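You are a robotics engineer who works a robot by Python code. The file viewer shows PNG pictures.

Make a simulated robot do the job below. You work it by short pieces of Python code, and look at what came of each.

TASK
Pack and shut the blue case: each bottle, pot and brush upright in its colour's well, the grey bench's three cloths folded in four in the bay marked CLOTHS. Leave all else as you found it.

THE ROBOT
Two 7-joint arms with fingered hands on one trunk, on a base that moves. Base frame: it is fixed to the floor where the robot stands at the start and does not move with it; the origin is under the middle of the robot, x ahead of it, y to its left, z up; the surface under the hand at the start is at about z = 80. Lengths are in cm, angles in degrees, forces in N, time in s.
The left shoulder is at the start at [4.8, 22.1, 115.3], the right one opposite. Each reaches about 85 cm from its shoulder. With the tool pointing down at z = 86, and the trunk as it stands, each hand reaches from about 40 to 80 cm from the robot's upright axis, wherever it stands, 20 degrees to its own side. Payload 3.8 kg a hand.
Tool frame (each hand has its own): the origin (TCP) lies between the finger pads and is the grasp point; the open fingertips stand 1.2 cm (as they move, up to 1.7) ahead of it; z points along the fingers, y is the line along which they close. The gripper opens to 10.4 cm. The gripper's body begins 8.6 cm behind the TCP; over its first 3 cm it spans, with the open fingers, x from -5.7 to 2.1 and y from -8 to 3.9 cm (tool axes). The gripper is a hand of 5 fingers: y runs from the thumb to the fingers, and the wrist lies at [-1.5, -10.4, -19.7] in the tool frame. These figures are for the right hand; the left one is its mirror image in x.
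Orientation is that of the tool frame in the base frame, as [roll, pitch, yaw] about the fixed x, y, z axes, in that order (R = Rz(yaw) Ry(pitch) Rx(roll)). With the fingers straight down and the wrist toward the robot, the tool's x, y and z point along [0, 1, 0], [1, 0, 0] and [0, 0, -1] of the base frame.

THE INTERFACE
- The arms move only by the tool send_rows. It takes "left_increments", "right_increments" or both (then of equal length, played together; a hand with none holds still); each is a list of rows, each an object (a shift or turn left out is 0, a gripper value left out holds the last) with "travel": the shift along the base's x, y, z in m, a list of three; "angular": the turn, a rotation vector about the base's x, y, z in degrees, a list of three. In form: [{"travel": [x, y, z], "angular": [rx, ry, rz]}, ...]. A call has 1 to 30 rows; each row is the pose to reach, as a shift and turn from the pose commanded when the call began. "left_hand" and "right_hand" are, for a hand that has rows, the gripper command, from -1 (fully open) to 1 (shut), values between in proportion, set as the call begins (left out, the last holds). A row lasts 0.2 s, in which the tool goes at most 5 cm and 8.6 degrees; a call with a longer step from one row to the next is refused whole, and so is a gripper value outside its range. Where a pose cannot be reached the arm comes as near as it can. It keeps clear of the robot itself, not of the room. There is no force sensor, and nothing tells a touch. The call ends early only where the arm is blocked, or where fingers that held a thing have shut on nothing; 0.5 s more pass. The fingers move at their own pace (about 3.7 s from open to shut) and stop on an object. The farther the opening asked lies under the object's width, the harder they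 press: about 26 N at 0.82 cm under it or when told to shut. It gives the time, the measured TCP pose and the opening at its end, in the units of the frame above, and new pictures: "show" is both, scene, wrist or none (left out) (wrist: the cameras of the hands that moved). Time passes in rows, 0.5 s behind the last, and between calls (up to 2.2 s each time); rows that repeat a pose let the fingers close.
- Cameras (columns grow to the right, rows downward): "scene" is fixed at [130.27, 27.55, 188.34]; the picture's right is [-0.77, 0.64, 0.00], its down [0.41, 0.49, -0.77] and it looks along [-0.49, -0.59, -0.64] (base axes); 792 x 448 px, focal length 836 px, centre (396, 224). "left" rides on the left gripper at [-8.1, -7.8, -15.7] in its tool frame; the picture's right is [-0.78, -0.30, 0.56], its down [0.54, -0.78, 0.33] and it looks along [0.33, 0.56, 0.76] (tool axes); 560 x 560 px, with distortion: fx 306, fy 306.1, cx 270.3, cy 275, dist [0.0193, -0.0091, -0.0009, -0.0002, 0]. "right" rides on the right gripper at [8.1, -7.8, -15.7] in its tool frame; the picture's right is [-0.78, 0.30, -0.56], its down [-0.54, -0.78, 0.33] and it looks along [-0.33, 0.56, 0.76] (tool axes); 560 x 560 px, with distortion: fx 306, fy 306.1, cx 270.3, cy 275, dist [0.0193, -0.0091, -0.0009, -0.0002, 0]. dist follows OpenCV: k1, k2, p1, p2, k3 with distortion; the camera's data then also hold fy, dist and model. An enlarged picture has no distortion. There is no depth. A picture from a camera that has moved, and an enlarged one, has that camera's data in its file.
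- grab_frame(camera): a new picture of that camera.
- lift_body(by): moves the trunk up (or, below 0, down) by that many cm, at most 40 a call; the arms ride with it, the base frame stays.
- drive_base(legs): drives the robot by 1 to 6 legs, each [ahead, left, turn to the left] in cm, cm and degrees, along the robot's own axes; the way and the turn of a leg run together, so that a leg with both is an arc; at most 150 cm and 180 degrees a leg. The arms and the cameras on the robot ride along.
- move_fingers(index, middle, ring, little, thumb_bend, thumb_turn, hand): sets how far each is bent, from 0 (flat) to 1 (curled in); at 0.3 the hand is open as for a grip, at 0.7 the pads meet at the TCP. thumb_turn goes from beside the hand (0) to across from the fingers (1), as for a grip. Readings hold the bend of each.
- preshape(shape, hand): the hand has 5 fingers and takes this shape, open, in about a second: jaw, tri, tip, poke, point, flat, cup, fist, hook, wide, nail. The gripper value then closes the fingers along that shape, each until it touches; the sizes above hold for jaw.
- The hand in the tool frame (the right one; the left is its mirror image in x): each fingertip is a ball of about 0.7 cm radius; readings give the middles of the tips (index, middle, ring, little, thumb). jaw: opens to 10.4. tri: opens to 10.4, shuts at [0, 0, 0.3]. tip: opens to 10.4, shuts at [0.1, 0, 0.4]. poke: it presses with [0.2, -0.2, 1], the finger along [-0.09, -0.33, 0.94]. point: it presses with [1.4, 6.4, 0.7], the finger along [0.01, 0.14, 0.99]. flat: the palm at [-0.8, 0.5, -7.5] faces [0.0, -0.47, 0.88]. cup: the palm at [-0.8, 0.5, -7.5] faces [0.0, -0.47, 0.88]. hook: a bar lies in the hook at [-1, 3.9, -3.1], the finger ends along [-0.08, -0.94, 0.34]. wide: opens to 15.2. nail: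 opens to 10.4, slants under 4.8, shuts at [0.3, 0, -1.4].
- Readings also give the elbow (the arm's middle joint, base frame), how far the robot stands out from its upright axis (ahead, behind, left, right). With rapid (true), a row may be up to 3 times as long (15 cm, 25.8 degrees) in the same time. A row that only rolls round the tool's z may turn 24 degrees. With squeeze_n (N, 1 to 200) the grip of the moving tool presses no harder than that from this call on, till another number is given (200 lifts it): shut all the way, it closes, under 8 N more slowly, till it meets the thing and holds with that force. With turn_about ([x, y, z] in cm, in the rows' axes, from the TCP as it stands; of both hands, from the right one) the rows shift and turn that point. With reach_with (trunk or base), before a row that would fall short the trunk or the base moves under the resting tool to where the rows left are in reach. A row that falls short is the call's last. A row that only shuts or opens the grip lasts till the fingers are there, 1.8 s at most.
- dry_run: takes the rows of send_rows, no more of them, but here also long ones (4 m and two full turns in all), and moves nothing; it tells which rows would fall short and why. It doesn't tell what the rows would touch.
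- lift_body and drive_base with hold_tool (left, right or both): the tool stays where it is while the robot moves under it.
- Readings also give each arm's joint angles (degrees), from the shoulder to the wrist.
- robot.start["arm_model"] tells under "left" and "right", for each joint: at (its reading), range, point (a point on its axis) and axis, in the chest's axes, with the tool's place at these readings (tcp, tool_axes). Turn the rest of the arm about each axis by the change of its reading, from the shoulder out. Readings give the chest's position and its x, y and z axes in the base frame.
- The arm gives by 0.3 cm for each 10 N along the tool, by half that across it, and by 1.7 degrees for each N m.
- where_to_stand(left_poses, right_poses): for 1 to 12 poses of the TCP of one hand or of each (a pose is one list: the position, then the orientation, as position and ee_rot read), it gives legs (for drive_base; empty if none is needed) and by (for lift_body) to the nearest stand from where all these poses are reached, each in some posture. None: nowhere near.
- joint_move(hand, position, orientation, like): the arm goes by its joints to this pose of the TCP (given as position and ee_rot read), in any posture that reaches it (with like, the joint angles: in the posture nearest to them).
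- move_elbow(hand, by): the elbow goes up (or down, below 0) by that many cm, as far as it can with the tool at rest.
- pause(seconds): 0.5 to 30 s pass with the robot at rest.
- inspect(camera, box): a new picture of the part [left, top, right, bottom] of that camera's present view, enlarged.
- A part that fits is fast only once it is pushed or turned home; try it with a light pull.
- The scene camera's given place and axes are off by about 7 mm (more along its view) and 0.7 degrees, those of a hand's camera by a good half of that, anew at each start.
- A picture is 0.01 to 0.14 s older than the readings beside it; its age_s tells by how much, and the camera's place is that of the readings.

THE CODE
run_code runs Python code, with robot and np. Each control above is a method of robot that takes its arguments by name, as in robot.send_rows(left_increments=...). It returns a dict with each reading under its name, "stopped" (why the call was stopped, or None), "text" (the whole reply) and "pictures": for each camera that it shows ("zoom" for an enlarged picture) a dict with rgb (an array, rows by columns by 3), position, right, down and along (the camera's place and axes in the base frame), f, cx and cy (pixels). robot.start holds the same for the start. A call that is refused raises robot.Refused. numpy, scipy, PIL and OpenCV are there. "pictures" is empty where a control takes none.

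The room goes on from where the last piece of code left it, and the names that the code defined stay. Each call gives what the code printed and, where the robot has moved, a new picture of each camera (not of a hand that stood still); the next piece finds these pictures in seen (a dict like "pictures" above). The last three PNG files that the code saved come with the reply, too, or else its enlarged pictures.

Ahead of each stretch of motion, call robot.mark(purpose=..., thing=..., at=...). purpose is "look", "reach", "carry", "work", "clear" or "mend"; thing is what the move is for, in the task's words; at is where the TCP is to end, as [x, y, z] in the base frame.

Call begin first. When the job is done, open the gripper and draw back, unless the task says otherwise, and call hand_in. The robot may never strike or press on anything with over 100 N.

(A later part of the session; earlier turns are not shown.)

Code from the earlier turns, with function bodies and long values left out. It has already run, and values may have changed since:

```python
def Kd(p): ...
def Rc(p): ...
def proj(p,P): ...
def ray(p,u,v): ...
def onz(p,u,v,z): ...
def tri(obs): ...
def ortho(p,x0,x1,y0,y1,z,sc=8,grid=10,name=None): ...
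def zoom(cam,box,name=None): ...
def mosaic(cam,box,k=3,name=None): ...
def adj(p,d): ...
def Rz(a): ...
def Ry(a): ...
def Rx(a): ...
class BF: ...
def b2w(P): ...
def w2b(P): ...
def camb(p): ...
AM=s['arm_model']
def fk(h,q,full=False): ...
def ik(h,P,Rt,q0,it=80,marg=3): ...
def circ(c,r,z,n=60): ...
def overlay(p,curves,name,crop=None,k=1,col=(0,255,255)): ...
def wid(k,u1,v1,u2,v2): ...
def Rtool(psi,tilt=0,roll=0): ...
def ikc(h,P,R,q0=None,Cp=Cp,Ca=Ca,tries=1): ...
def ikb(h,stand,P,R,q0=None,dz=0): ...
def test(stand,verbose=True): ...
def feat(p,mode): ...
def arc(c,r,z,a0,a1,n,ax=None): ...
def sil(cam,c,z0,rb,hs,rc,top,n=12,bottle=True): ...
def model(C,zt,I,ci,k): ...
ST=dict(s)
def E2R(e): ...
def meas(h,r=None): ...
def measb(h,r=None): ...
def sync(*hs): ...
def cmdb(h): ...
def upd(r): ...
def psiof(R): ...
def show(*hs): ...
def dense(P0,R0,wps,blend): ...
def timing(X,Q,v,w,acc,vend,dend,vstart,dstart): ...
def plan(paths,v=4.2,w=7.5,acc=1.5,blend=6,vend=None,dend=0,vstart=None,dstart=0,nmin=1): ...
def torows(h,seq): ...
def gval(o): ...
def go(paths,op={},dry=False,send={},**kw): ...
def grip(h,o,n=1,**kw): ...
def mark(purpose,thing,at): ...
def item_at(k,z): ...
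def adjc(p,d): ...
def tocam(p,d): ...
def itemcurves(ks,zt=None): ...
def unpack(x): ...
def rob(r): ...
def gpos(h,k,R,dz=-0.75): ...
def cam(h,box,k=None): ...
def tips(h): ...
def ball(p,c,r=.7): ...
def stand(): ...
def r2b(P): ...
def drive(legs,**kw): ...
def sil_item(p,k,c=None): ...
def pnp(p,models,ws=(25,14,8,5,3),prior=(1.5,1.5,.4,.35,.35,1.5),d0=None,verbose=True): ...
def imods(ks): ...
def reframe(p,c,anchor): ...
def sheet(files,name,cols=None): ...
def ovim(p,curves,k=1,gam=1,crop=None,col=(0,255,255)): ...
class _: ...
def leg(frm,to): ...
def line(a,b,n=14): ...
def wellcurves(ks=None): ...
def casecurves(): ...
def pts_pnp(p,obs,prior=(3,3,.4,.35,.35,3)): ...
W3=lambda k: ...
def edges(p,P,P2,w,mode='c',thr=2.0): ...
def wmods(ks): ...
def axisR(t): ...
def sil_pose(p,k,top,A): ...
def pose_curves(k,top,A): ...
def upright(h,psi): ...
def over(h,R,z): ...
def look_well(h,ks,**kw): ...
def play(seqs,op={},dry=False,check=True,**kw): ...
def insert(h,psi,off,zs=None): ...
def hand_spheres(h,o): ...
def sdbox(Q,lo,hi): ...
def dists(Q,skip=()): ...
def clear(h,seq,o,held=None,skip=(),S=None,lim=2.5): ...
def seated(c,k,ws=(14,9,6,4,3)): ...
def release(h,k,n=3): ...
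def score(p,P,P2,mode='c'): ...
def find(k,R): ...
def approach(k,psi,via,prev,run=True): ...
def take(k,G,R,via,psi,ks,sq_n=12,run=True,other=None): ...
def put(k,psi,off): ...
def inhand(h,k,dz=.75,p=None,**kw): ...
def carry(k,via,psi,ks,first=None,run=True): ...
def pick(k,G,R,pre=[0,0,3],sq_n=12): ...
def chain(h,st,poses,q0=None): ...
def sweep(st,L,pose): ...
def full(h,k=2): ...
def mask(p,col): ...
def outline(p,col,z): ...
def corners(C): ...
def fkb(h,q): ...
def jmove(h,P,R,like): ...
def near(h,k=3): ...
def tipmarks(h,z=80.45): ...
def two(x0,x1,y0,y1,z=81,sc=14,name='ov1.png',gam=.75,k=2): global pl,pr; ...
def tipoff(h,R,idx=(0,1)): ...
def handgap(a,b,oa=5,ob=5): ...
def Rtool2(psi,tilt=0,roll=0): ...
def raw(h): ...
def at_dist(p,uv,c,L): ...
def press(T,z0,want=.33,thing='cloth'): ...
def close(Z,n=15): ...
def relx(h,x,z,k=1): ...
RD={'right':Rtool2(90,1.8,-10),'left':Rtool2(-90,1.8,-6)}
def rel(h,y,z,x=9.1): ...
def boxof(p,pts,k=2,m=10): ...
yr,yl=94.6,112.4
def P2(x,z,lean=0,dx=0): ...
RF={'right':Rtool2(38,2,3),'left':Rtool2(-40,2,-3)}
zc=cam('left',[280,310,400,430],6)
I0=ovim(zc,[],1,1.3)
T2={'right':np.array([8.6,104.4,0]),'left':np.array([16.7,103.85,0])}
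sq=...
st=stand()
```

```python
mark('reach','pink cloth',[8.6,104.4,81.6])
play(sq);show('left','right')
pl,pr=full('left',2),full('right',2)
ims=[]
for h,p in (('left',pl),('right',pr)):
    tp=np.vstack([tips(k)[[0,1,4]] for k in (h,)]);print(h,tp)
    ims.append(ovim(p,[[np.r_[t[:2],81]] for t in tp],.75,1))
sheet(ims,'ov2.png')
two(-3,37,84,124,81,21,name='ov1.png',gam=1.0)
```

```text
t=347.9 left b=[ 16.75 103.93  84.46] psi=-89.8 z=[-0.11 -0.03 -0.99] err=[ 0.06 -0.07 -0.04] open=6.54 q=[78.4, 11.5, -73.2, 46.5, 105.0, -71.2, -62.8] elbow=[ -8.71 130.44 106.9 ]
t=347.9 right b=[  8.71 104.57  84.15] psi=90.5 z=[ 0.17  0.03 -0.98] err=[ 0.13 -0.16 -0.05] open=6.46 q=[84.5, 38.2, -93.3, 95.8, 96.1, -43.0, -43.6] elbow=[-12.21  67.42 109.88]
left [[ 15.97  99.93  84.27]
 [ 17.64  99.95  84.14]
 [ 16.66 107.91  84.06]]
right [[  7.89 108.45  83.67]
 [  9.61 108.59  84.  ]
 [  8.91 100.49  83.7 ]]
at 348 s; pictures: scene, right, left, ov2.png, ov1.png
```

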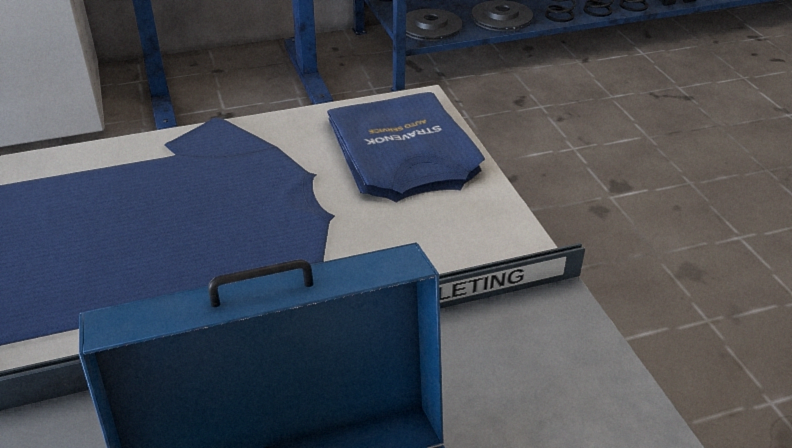

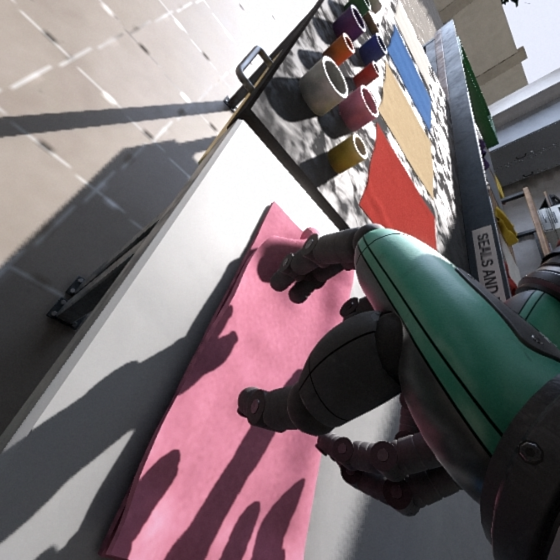

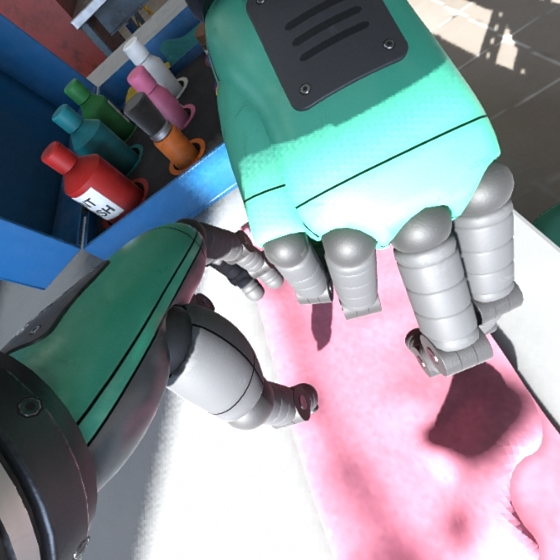

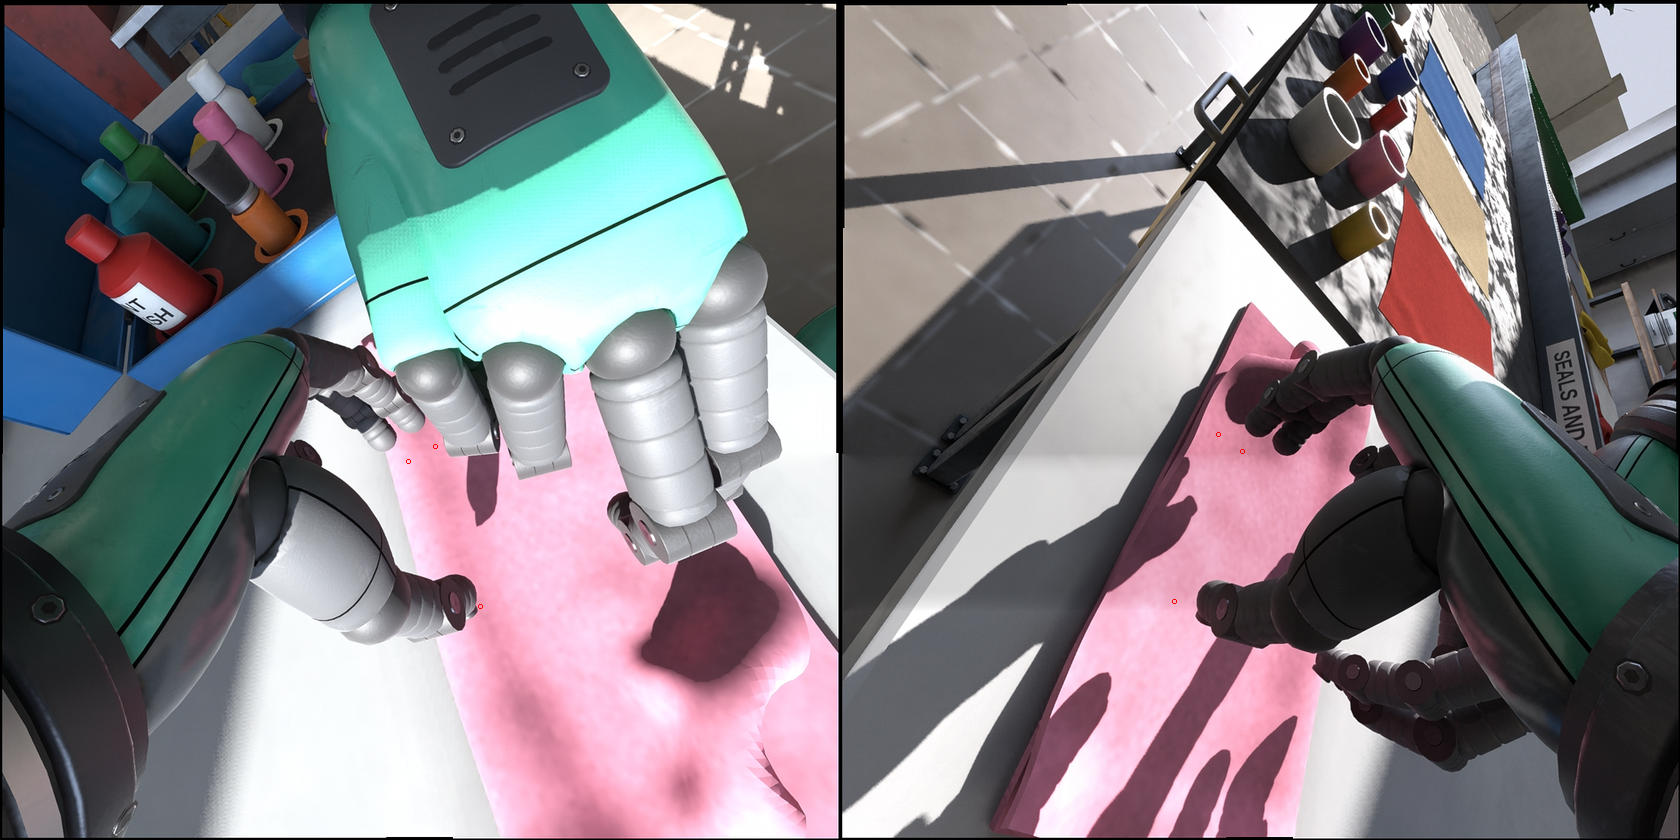

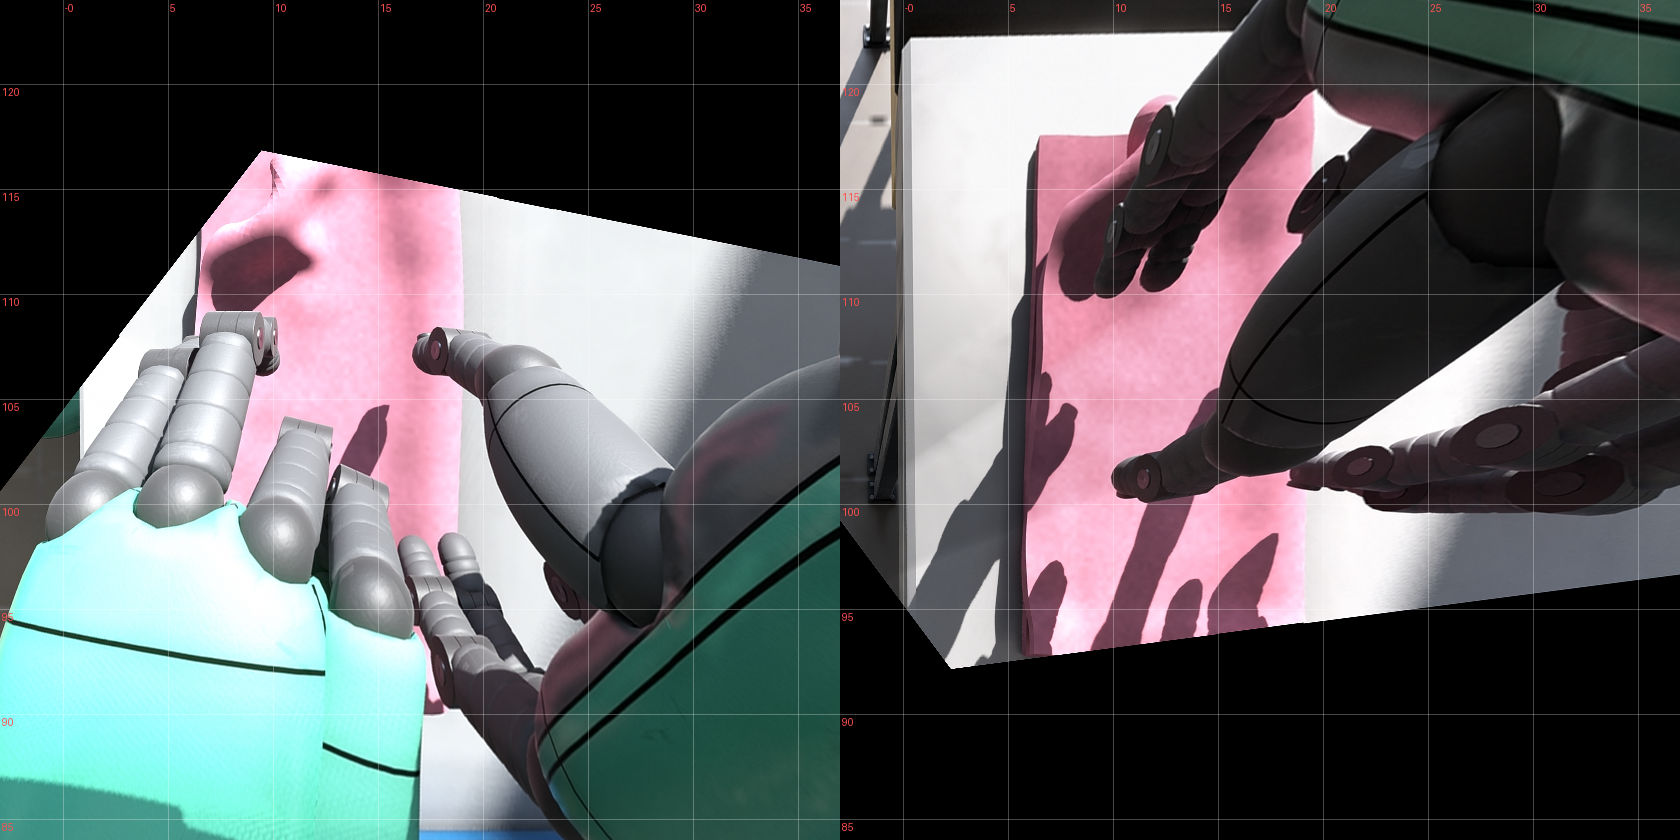

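```python
Z=press(T2,{'right':81.6,'left':81.72},thing='pink cloth');close(Z,18)
sheet([ovim(full('left',2),[],.75,1),ovim(full('right',2),[],.75,.9)],'ov1.png')
```

```text
deflection {'right': 0.3, 'left': 0.38} {'right': 81.85, 'left': 82.06}
t=353.3 right b=[  8.76 104.56  81.96] psi=90.5 z=[ 0.18  0.03 -0.98] err=[ 0.1  -0.2   0.33] open=0.15 q=[81.9, 37.4, -93.6, 93.8, 95.2, -41.2, -45.3] elbow=[-12.22  67.76 108.79]
t=353.3 left b=[ 16.7  103.88  82.16] psi=-89.8 z=[-0.1  -0.03 -0.99] err=[ 0.03 -0.01  0.33] open=0.0 q=[76.5, 9.7, -72.9, 43.0, 104.3, -70.1, -65.6] elbow=[ -8.91 129.52 106.  ]
[[[0.79, 0.26, 0.38], [-0.98, 0.42, 0.34], [-2.54, -0.63, -6.47], [-3.74, -0.61, -6.87], [-0.21, -1.53, 0.32]], [[-0.51, 0.27, 0.39], [1.0, 0.24, 0.32], [2.49, -0.56, -6.39], [3.56, -0.72, -6.89], [0.05, -1.78, 0.44]]]
at 354 s; pictures: scene, right, left, ov1.png
```

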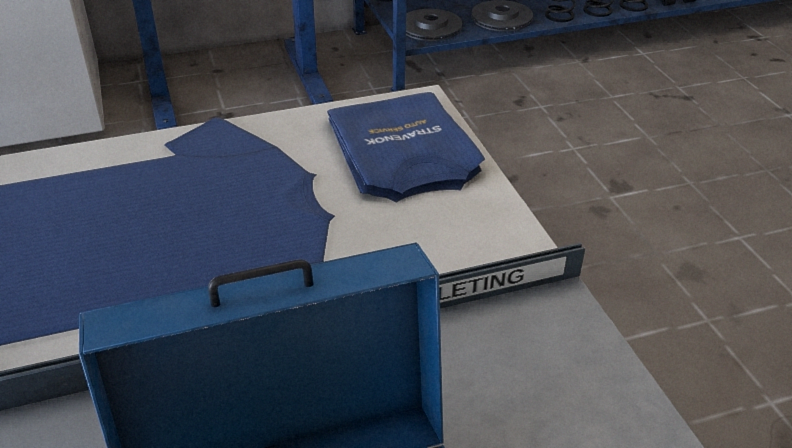

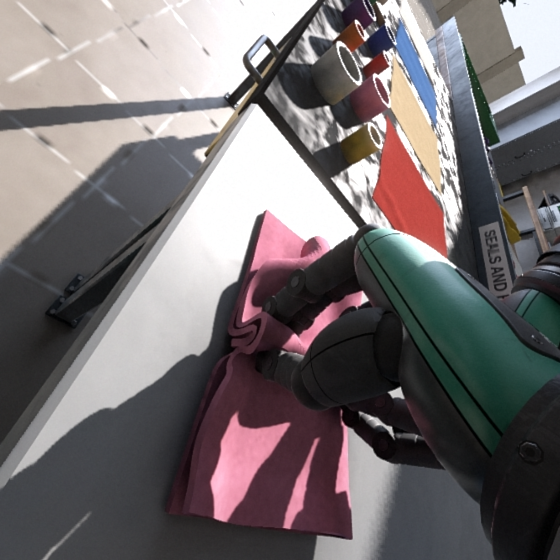

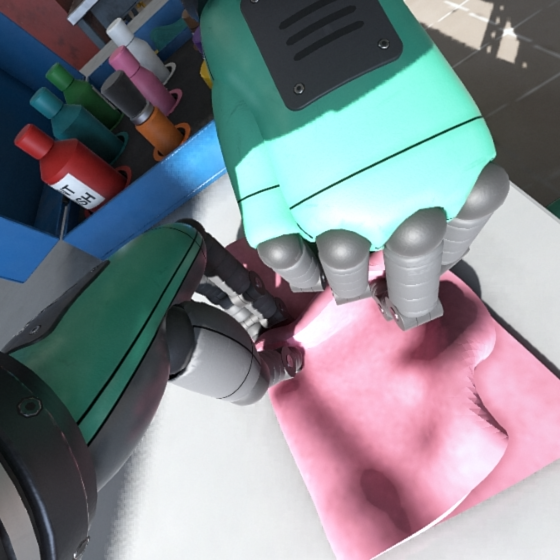

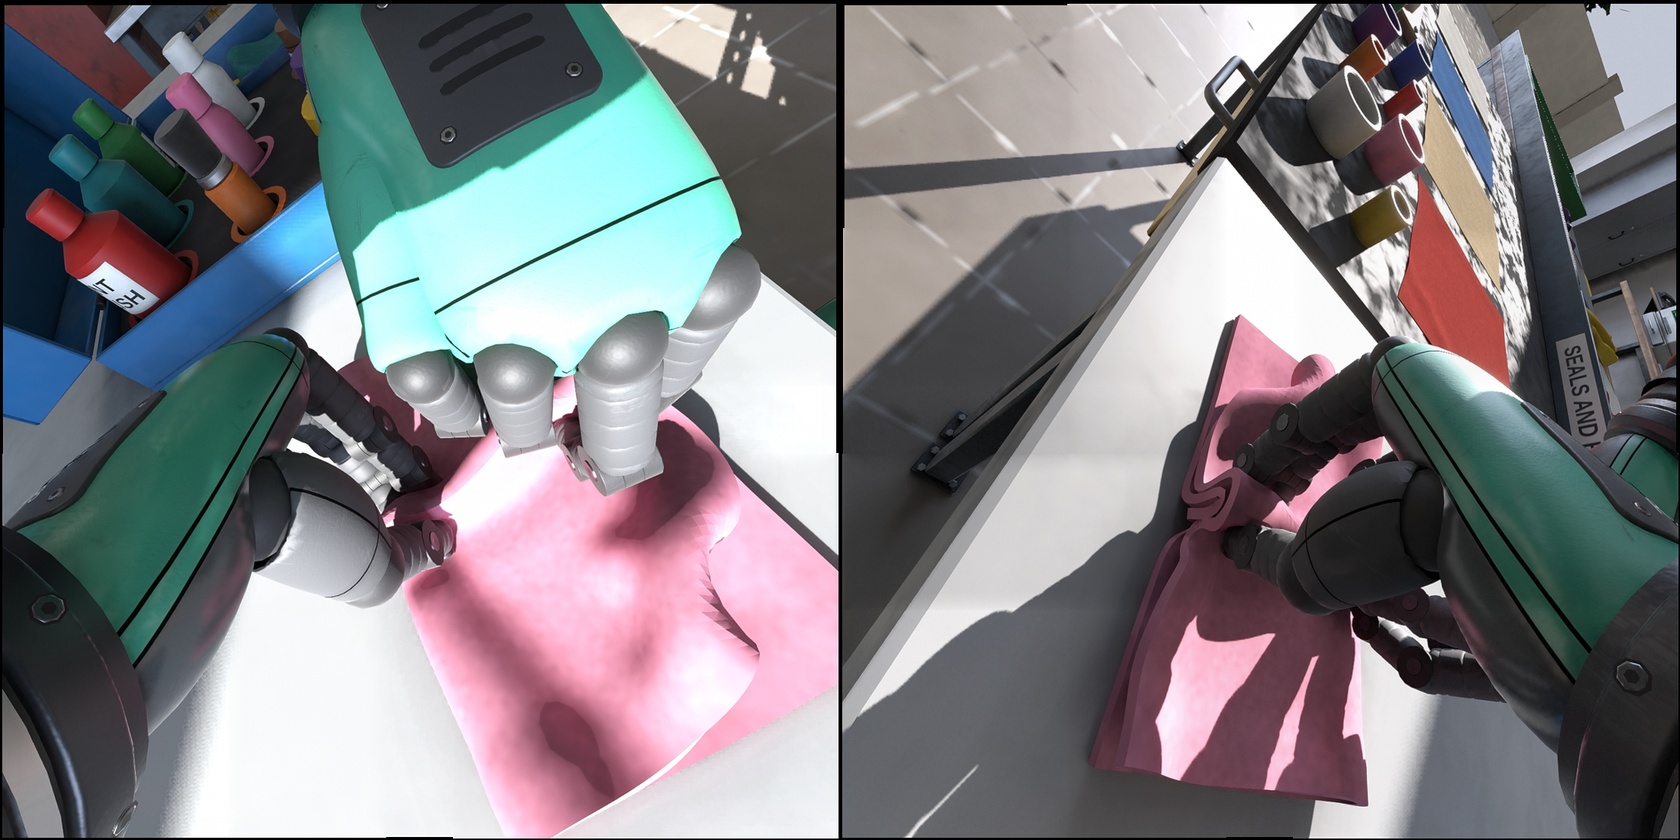

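```python
show('left','right')
mark('carry','pink cloth',[8.6,104.4,106.5])
go({'right':[((8.6,104.4,106.5),)],'left':[((16.7,103.85,106.8),)]},v=3,vstart=.7,dstart=2)
show('left','right');print(ST['left_fingertips'],ST['right_fingertips'])
sheet([ovim(cam('left',[220,260,520,560],3),[],1,.9),ovim(cam('right',[60,240,360,540],3),[],1,.75)],'ov1.png')
```

```text
t=353.3 left b=[ 16.7  103.88  82.16] psi=-89.8 z=[-0.1  -0.03 -0.99] err=[ 0.03 -0.01  0.33] open=0.0 q=[76.5, 9.7, -72.9, 43.0, 104.3, -70.1, -65.6] elbow=[ -8.91 129.52 106.  ]
t=353.3 right b=[  8.76 104.56  81.96] psi=90.5 z=[ 0.18  0.03 -0.98] err=[ 0.1  -0.2   0.33] open=0.15 q=[81.9, 37.4, -93.6, 93.8, 95.2, -41.2, -45.3] elbow=[-12.22  67.76 108.79]
t=357.0 left b=[ 16.68 103.93 106.75] psi=-89.9 z=[-0.11 -0.03 -0.99] err=[ 0.08 -0.01 -0.05] open=0.0 q=[98.1, 11.9, -68.3, 48.9, 110.1, -86.8, -48.9] elbow=[ -7.43 130.67 117.2 ]
t=357.0 right b=[  8.73 104.56 106.61] psi=90.3 z=[ 0.17  0.03 -0.98] err=[ 0.11 -0.18  0.11] open=0.11 q=[103.3, 38.3, -80.6, 97.0, 108.8, -64.5, -35.1] elbow=[-11.76  67.28 118.68]
[[-0.56, 0.39, 0.34], [1.22, 0.13, 0.24], [2.49, -0.41, -6.53], [3.71, -0.59, -6.95], [0.05, -1.6, 0.41]] [[0.92, 0.27, 0.33], [-1.0, 0.51, 0.4], [-2.51, -0.41, -6.59], [-3.69, -0.64, -7.01], [-0.21, -1.53, 0.32]]
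at 359 s; pictures: scene, right, left, ov1.png
```

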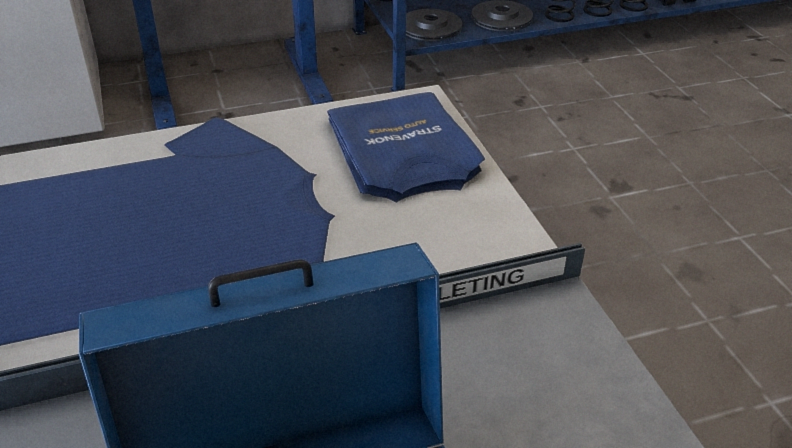

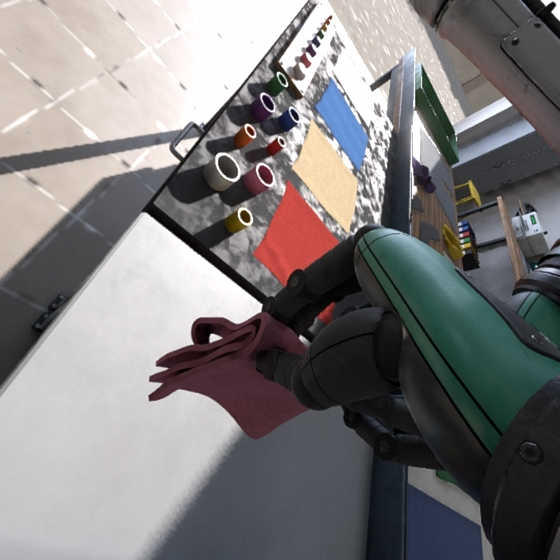

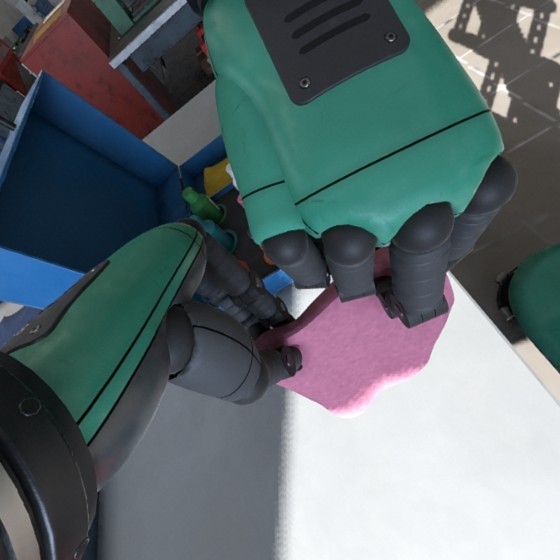

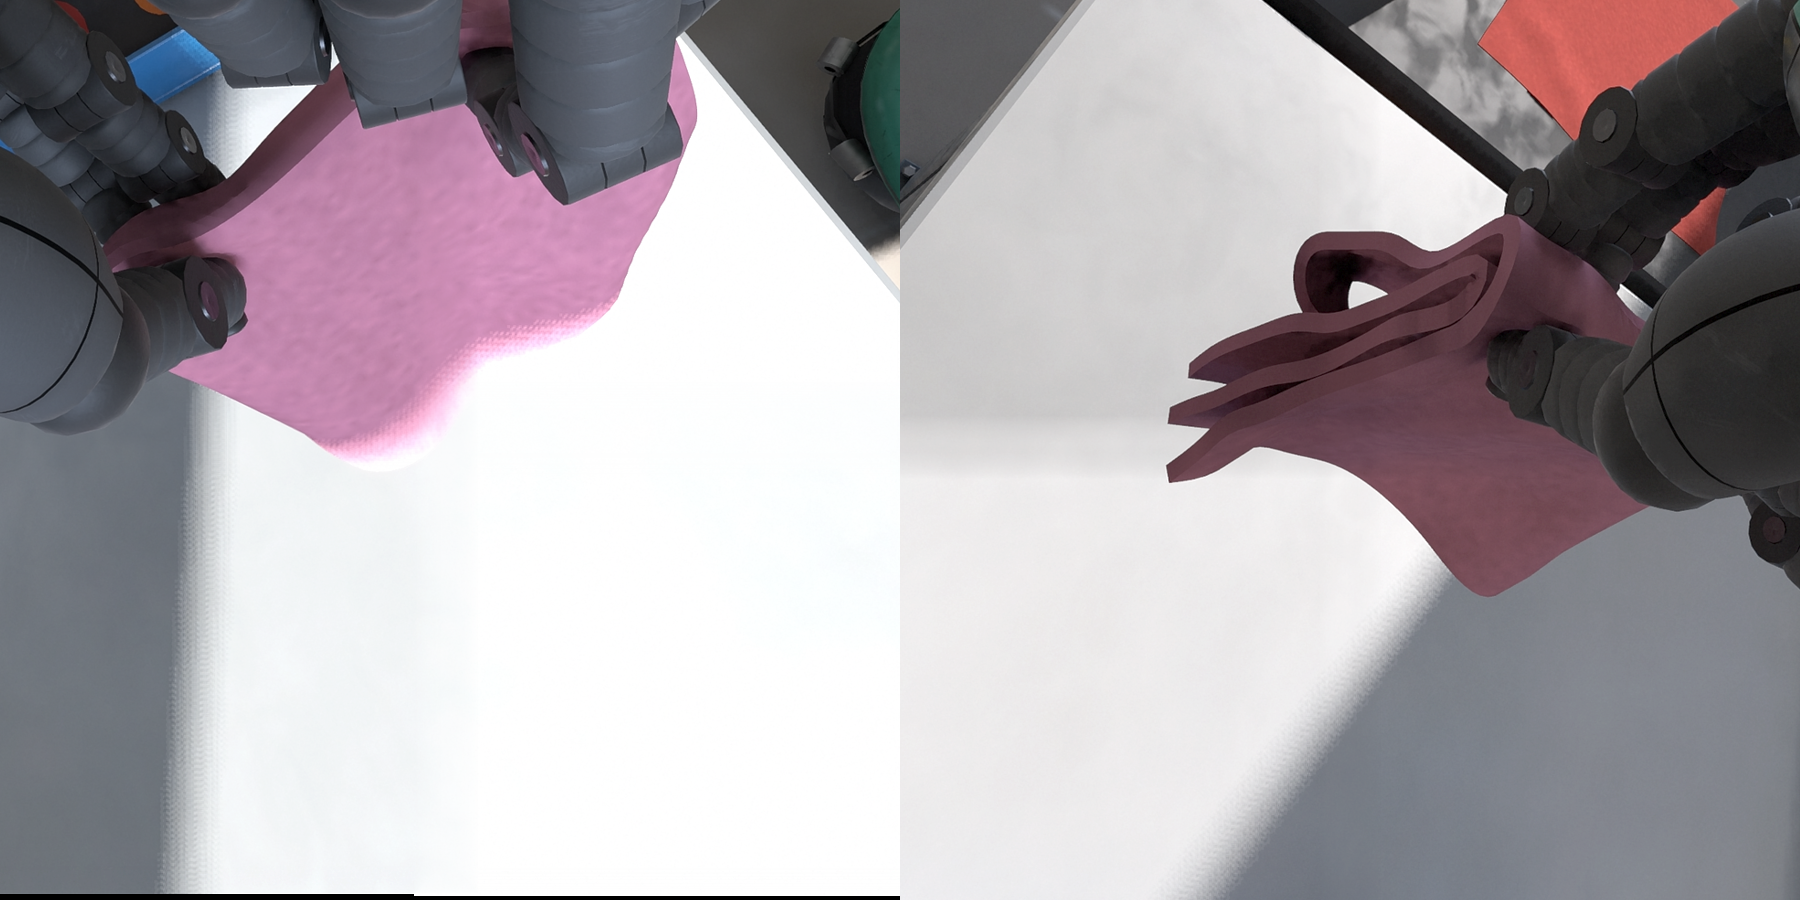

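```python
show('left','right')
z1=cam('right',[140,295,280,415],8);ovim(z1,[],1.2,.55).save('ov1.png')
print(np.array(AM['left']['range']),np.array(AM['right']['range']))
```

```text
t=357.0 left b=[ 16.68 103.93 106.75] psi=-89.9 z=[-0.11 -0.03 -0.99] err=[ 0.08 -0.01 -0.05] open=0.0 q=[98.1, 11.9, -68.3, 48.9, 110.1, -86.8, -48.9] elbow=[ -7.43 130.67 117.2 ]
t=357.0 right b=[  8.73 104.56 106.61] psi=90.3 z=[ 0.17  0.03 -0.98] err=[ 0.11 -0.18  0.11] open=0.11 q=[103.3, 38.3, -80.6, 97.0, 108.8, -64.5, -35.1] elbow=[-11.76  67.28 118.68]
[[ -66.  170.]
 [ -23.  147.]
 [-147.  147.]
 [   2.  144.]
 [-164.  164.]
 [-115.  115.]
 [-172.  172.]] [[ -66.  170.]
 [ -23.  147.]
 [-147.  147.]
 [   2.  144.]
 [-164.  164.]
 [-115.  115.]
 [-172.  172.]]
at 359 s; pictures: ov1.png
```

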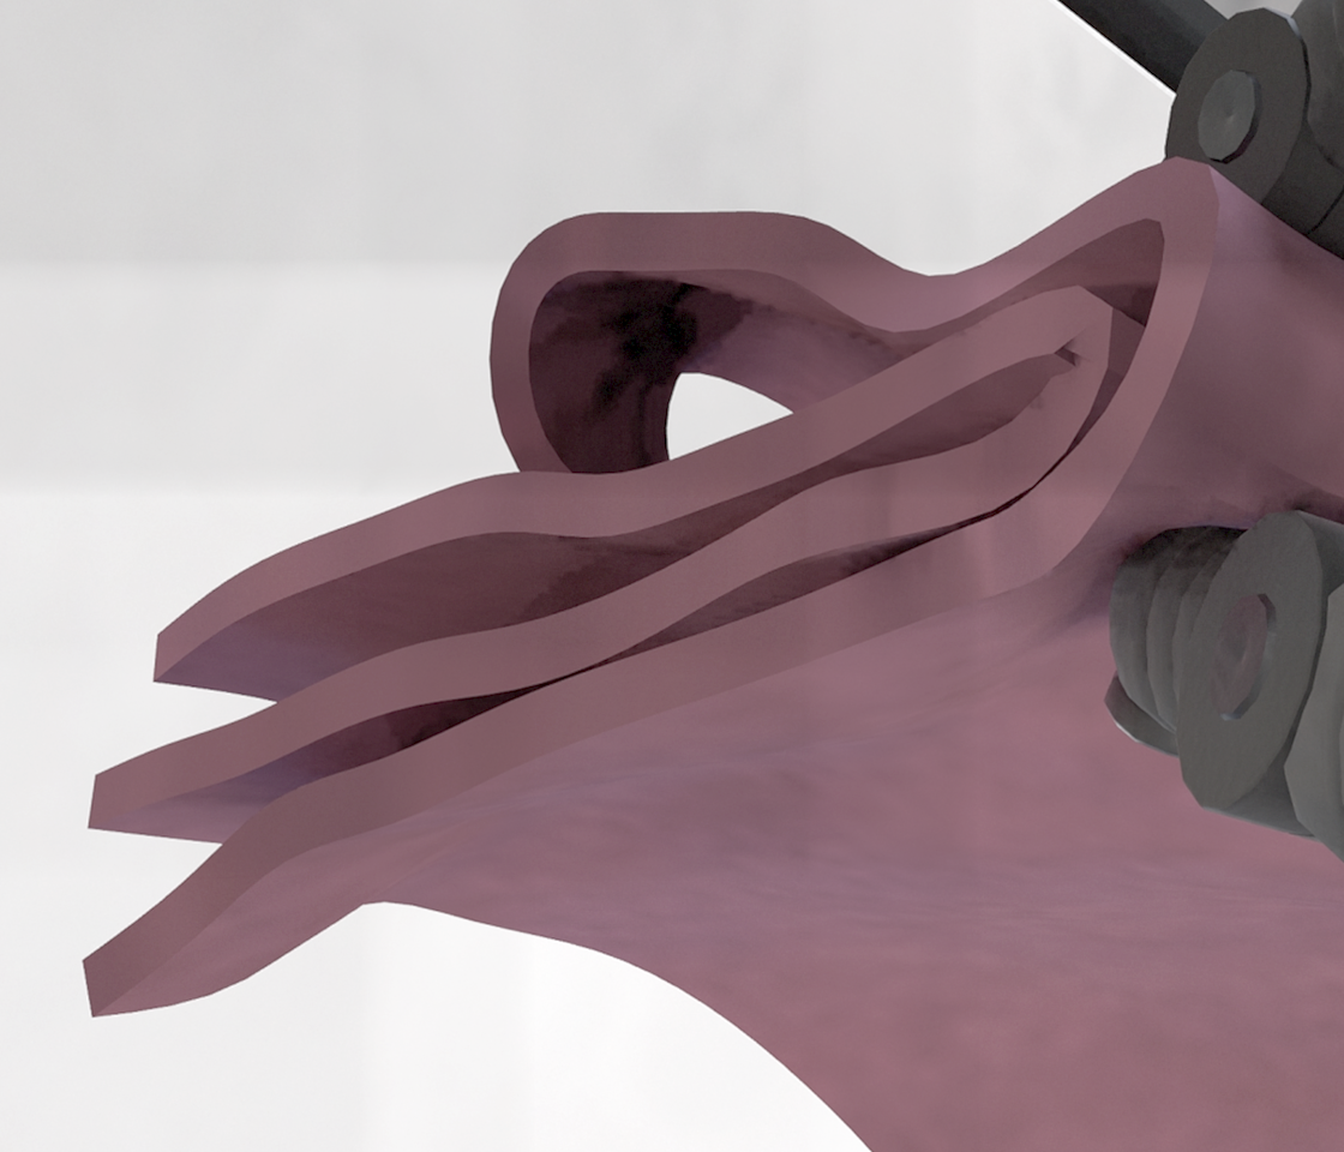

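```python
mark('mend','pink cloth',cmdb('right')[0])
sq={h:[(cmdb(h)[0]+[0,d,0],cmdb(h)[1]) for d in (3.5,-4.5,4.5,-4.5,4.5,-3.5,0,0)] for h in ('right','left')}
play(sq,check=False,rapid=True);show('left','right')
sheet([ovim(cam('left',[220,260,520,560],3),[],1,.9),ovim(cam('right',[110,270,310,470],4),[],1.12,.6)],'ov1.png')
```

```text
t=361.4 left b=[ 16.67 103.84 106.8 ] psi=-89.8 z=[-0.11 -0.03 -0.99] err=[0.   0.03 0.  ] open=0.0 q=[98.9, 11.8, -69.8, 48.7, 111.5, -86.3, -49.0] elbow=[ -7.42 130.72 117.39]
t=361.4 right b=[  8.74 104.49 106.5 ] psi=90.3 z=[ 0.17  0.03 -0.98] err=[ 0.04 -0.16  0.  ] open=0.11 q=[103.8, 38.6, -81.3, 97.1, 109.2, -64.2, -35.4] elbow=[-11.84  67.27 118.81]
at 366 s; pictures: scene, ov1.png
```

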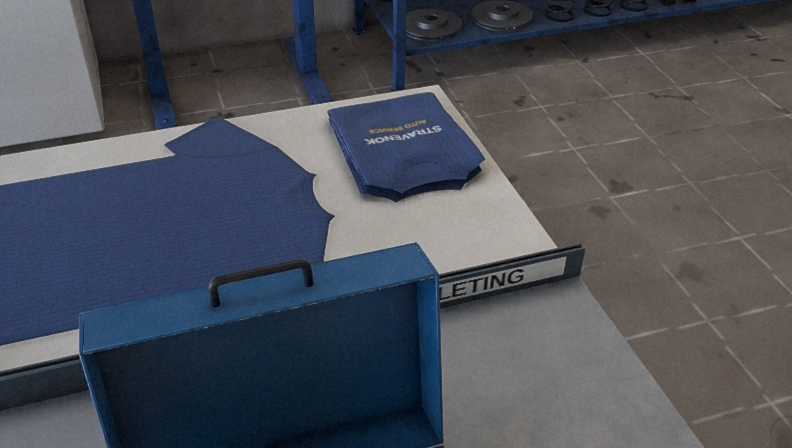

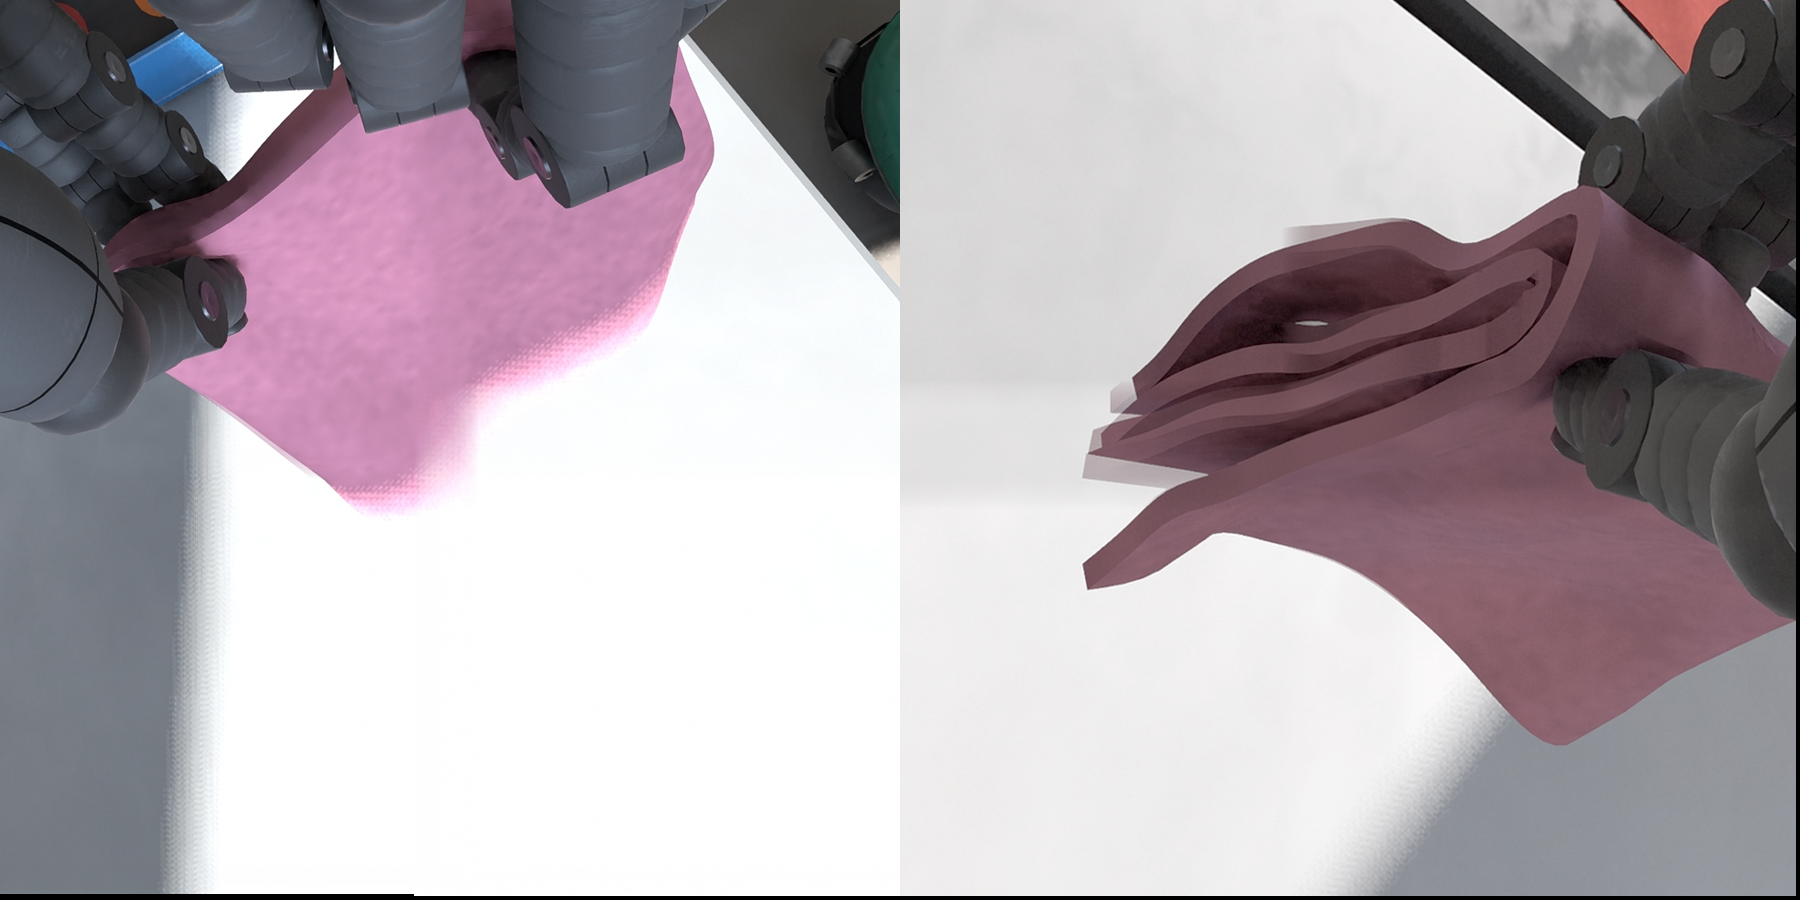

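```python
z1=cam('right',[130,300,270,420],8);z2=cam('left',[290,300,480,460],5)
sheet([ovim(z1,[],.9,.55),ovim(z2,[],.95,1.2)],'ov1.png')
```

```text
at 366 s; pictures: none, as the robot has not moved
```

View ov1.png

```text
The path ov1.png is not an absolute path, it should start with `/`. Maybe you meant /ov1.png?
```

```python
import os;print(os.getcwd())
ovim(z1,[],1,.55).save('ov2.png');ovim(z2,[],1,1.2).save('ov3.png')
```

```text
/workdir/runs/start0
at 366 s; pictures: ov2.png, ov3.png
```

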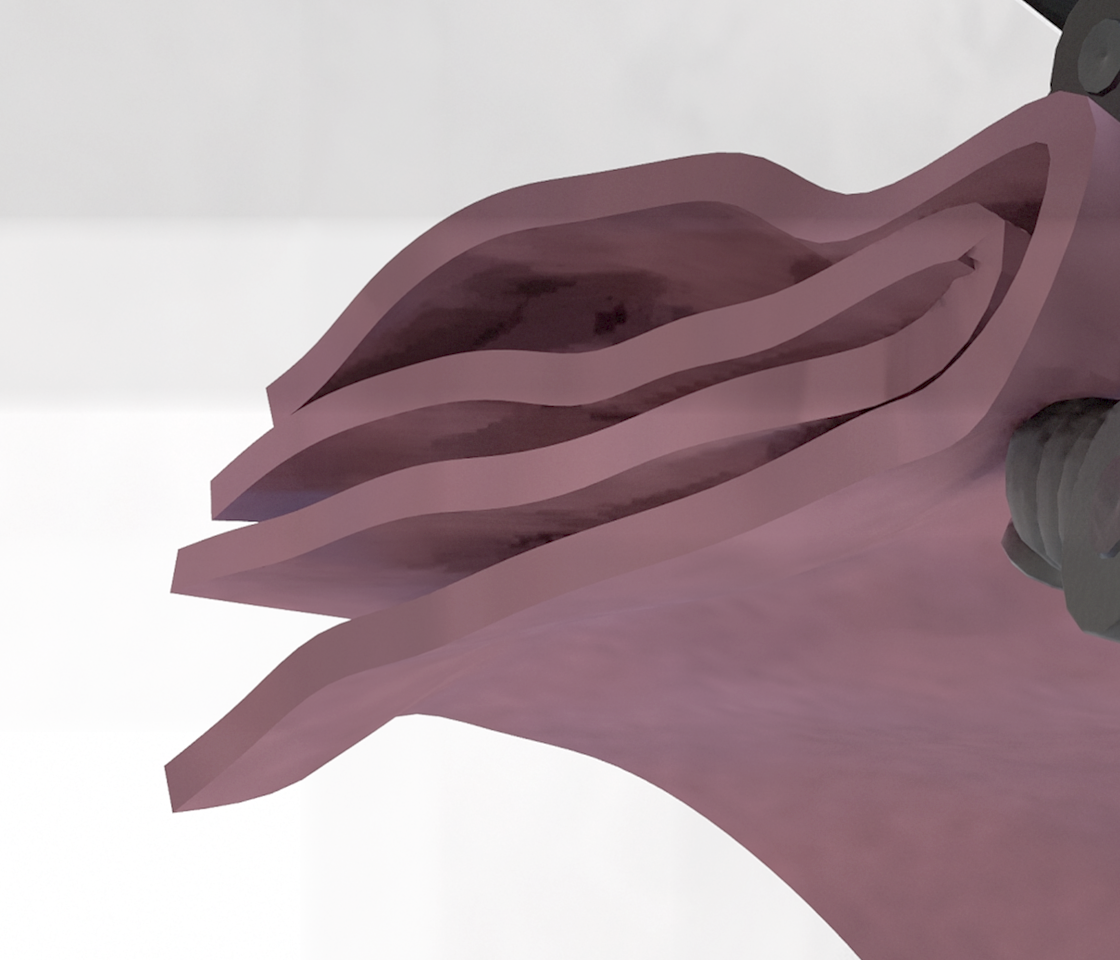

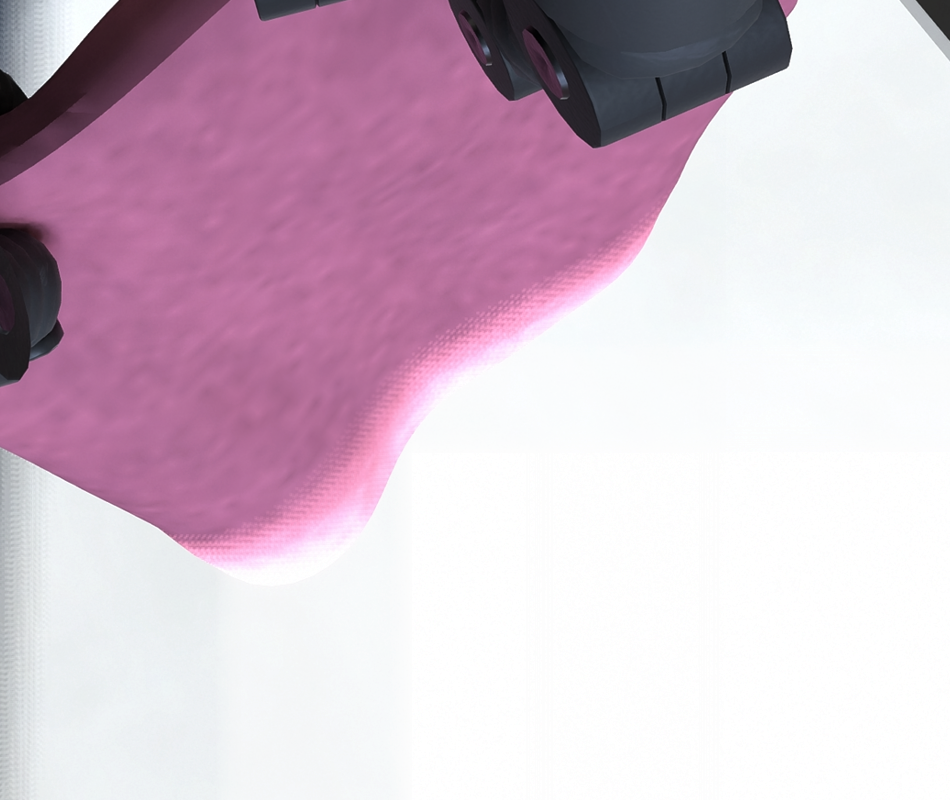

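```python
st=stand();tgt=np.array([-36.5,37.0,0]);L=leg(st,tgt);print(L)
for h in ('left','right'):
    P,R=cmdb(h);clear(h,[(P+np.r_[(tgt-st)[:2],0]*a,R) for a in np.linspace(0,1,30)],0,lim=15)
mark('carry','pink cloth',[13.1,36.2,106.5])
drive([L]);show('left','right')
pw=cam('right',[100,0,460,330],3)
ovim(pw,casecurves()+wellcurves(),1,.75).save('ov1.png')
```

```text
[4.2, -68.3, -0.3]
clearance {'orange': (14.5, 9, 1), 'lid': (12.8, 27, 12), 'pink': (15.0, 14, 1), 'white': (14.5, 18, 1)}
clearance {}
stand [-36.91  36.37   0.56] [100.01, 41.74, -109.2] [67.0, 39.0, 34.0, 45.0]
t=370.3 left b=[ 20.69  35.34 106.74] psi=-89.5 z=[-0.11 -0.03 -0.99] err=[0. 0. 0.] open=0.0 q=[98.9, 11.7, -69.8, 48.4, 111.5, -86.3, -49.2] elbow=[ -3.61  62.15 117.4 ]
t=370.3 right b=[ 12.75  35.94 106.55] psi=90.6 z=[ 0.17  0.03 -0.98] err=[0. 0. 0.] open=0.11 q=[103.8, 38.7, -81.2, 97.1, 109.3, -64.2, -35.4] elbow=[ -7.58  -1.34 118.79]
at 373 s; pictures: scene, right, left, ov1.png
```

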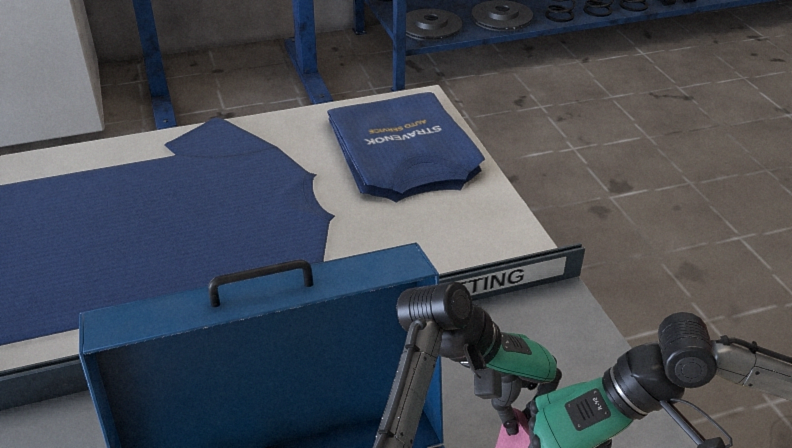

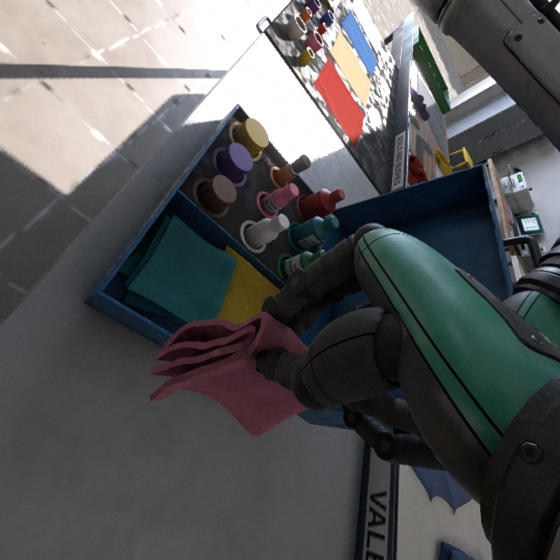

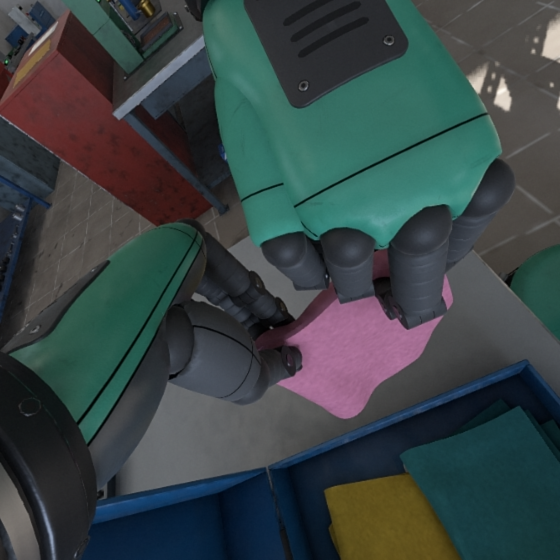

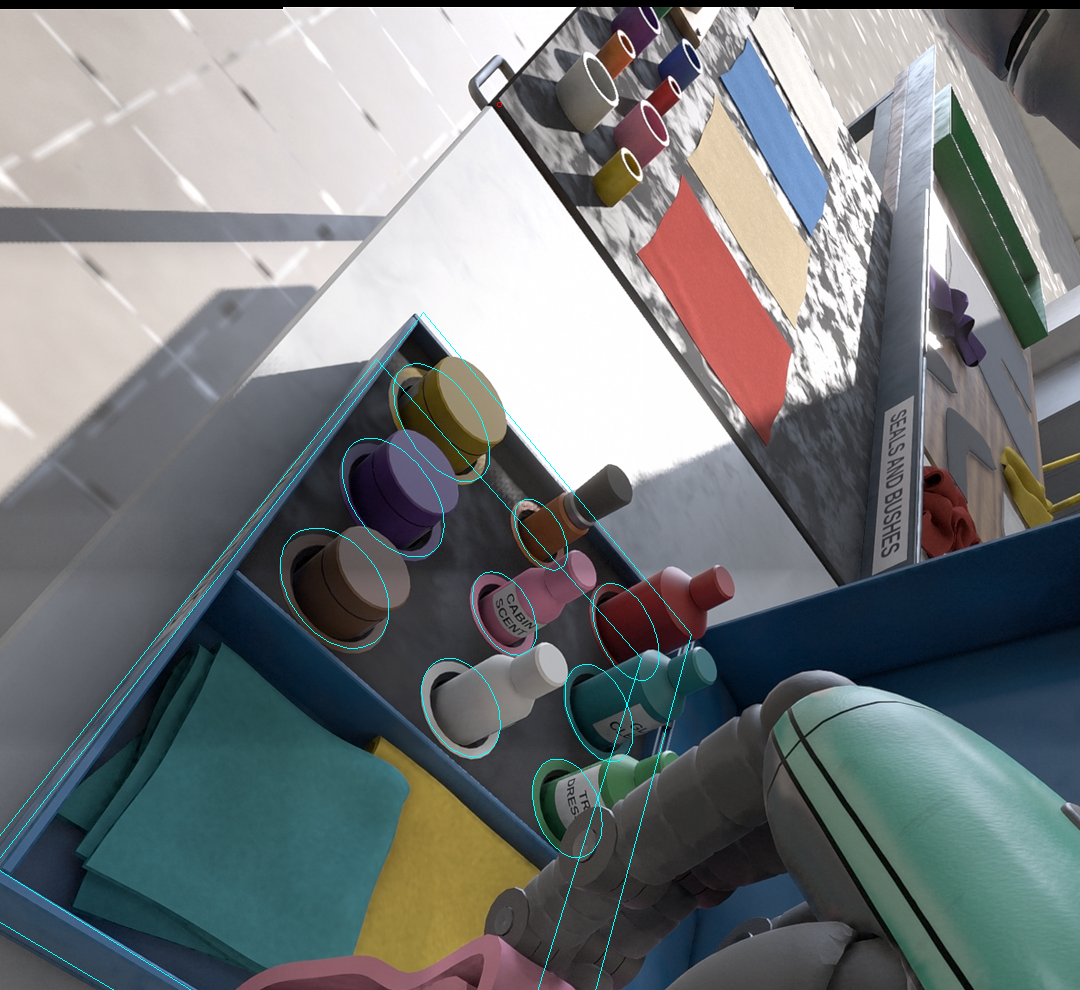

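```python
c,d=pnp(pw,wmods(['brown','purple','white','pink','yellow','orange','green']),ws=(10,6,4,3))
reframe(pw,c,(18,52,84));sync();show('left','right');print(stand())
pl,pr=full('left',3),full('right',3)
two(2,38,36,62,83.5,24,name='ov2.png',gam=.6,k=3)
sheet([ovim(pl,casecurves(),1,.6,crop=(900,1050,1680,1680)),ovim(pr,casecurves(),1.2,.6,crop=(240,560,900,1090))],'ov3.png')
```

```text
pnp [-0.49 -0.01  0.22  0.24  0.18 -0.75] n 267 med px 0.13 inl 0.94
reframe: anchor off by [ 0.28  0.06 -0.27] turn 0.75
t=370.3 left b=[ 20.19  35.24 106.74] psi=-90.3 z=[-0.11 -0.03 -0.99] err=[0. 0. 0.] open=0.0 q=[98.9, 11.7, -69.8, 48.4, 111.5, -86.3, -49.2] elbow=[ -3.77  62.37 117.4 ]
t=370.3 right b=[ 12.26  35.95 106.55] psi=89.9 z=[ 0.17  0.03 -0.98] err=[0. 0. 0.] open=0.11 q=[103.8, 38.7, -81.2, 97.1, 109.3, -64.2, -35.4] elbow=[ -8.56  -1.06 118.79]
[-37.4   37.03  -0.19]
at 373 s; pictures: ov2.png, ov3.png
```

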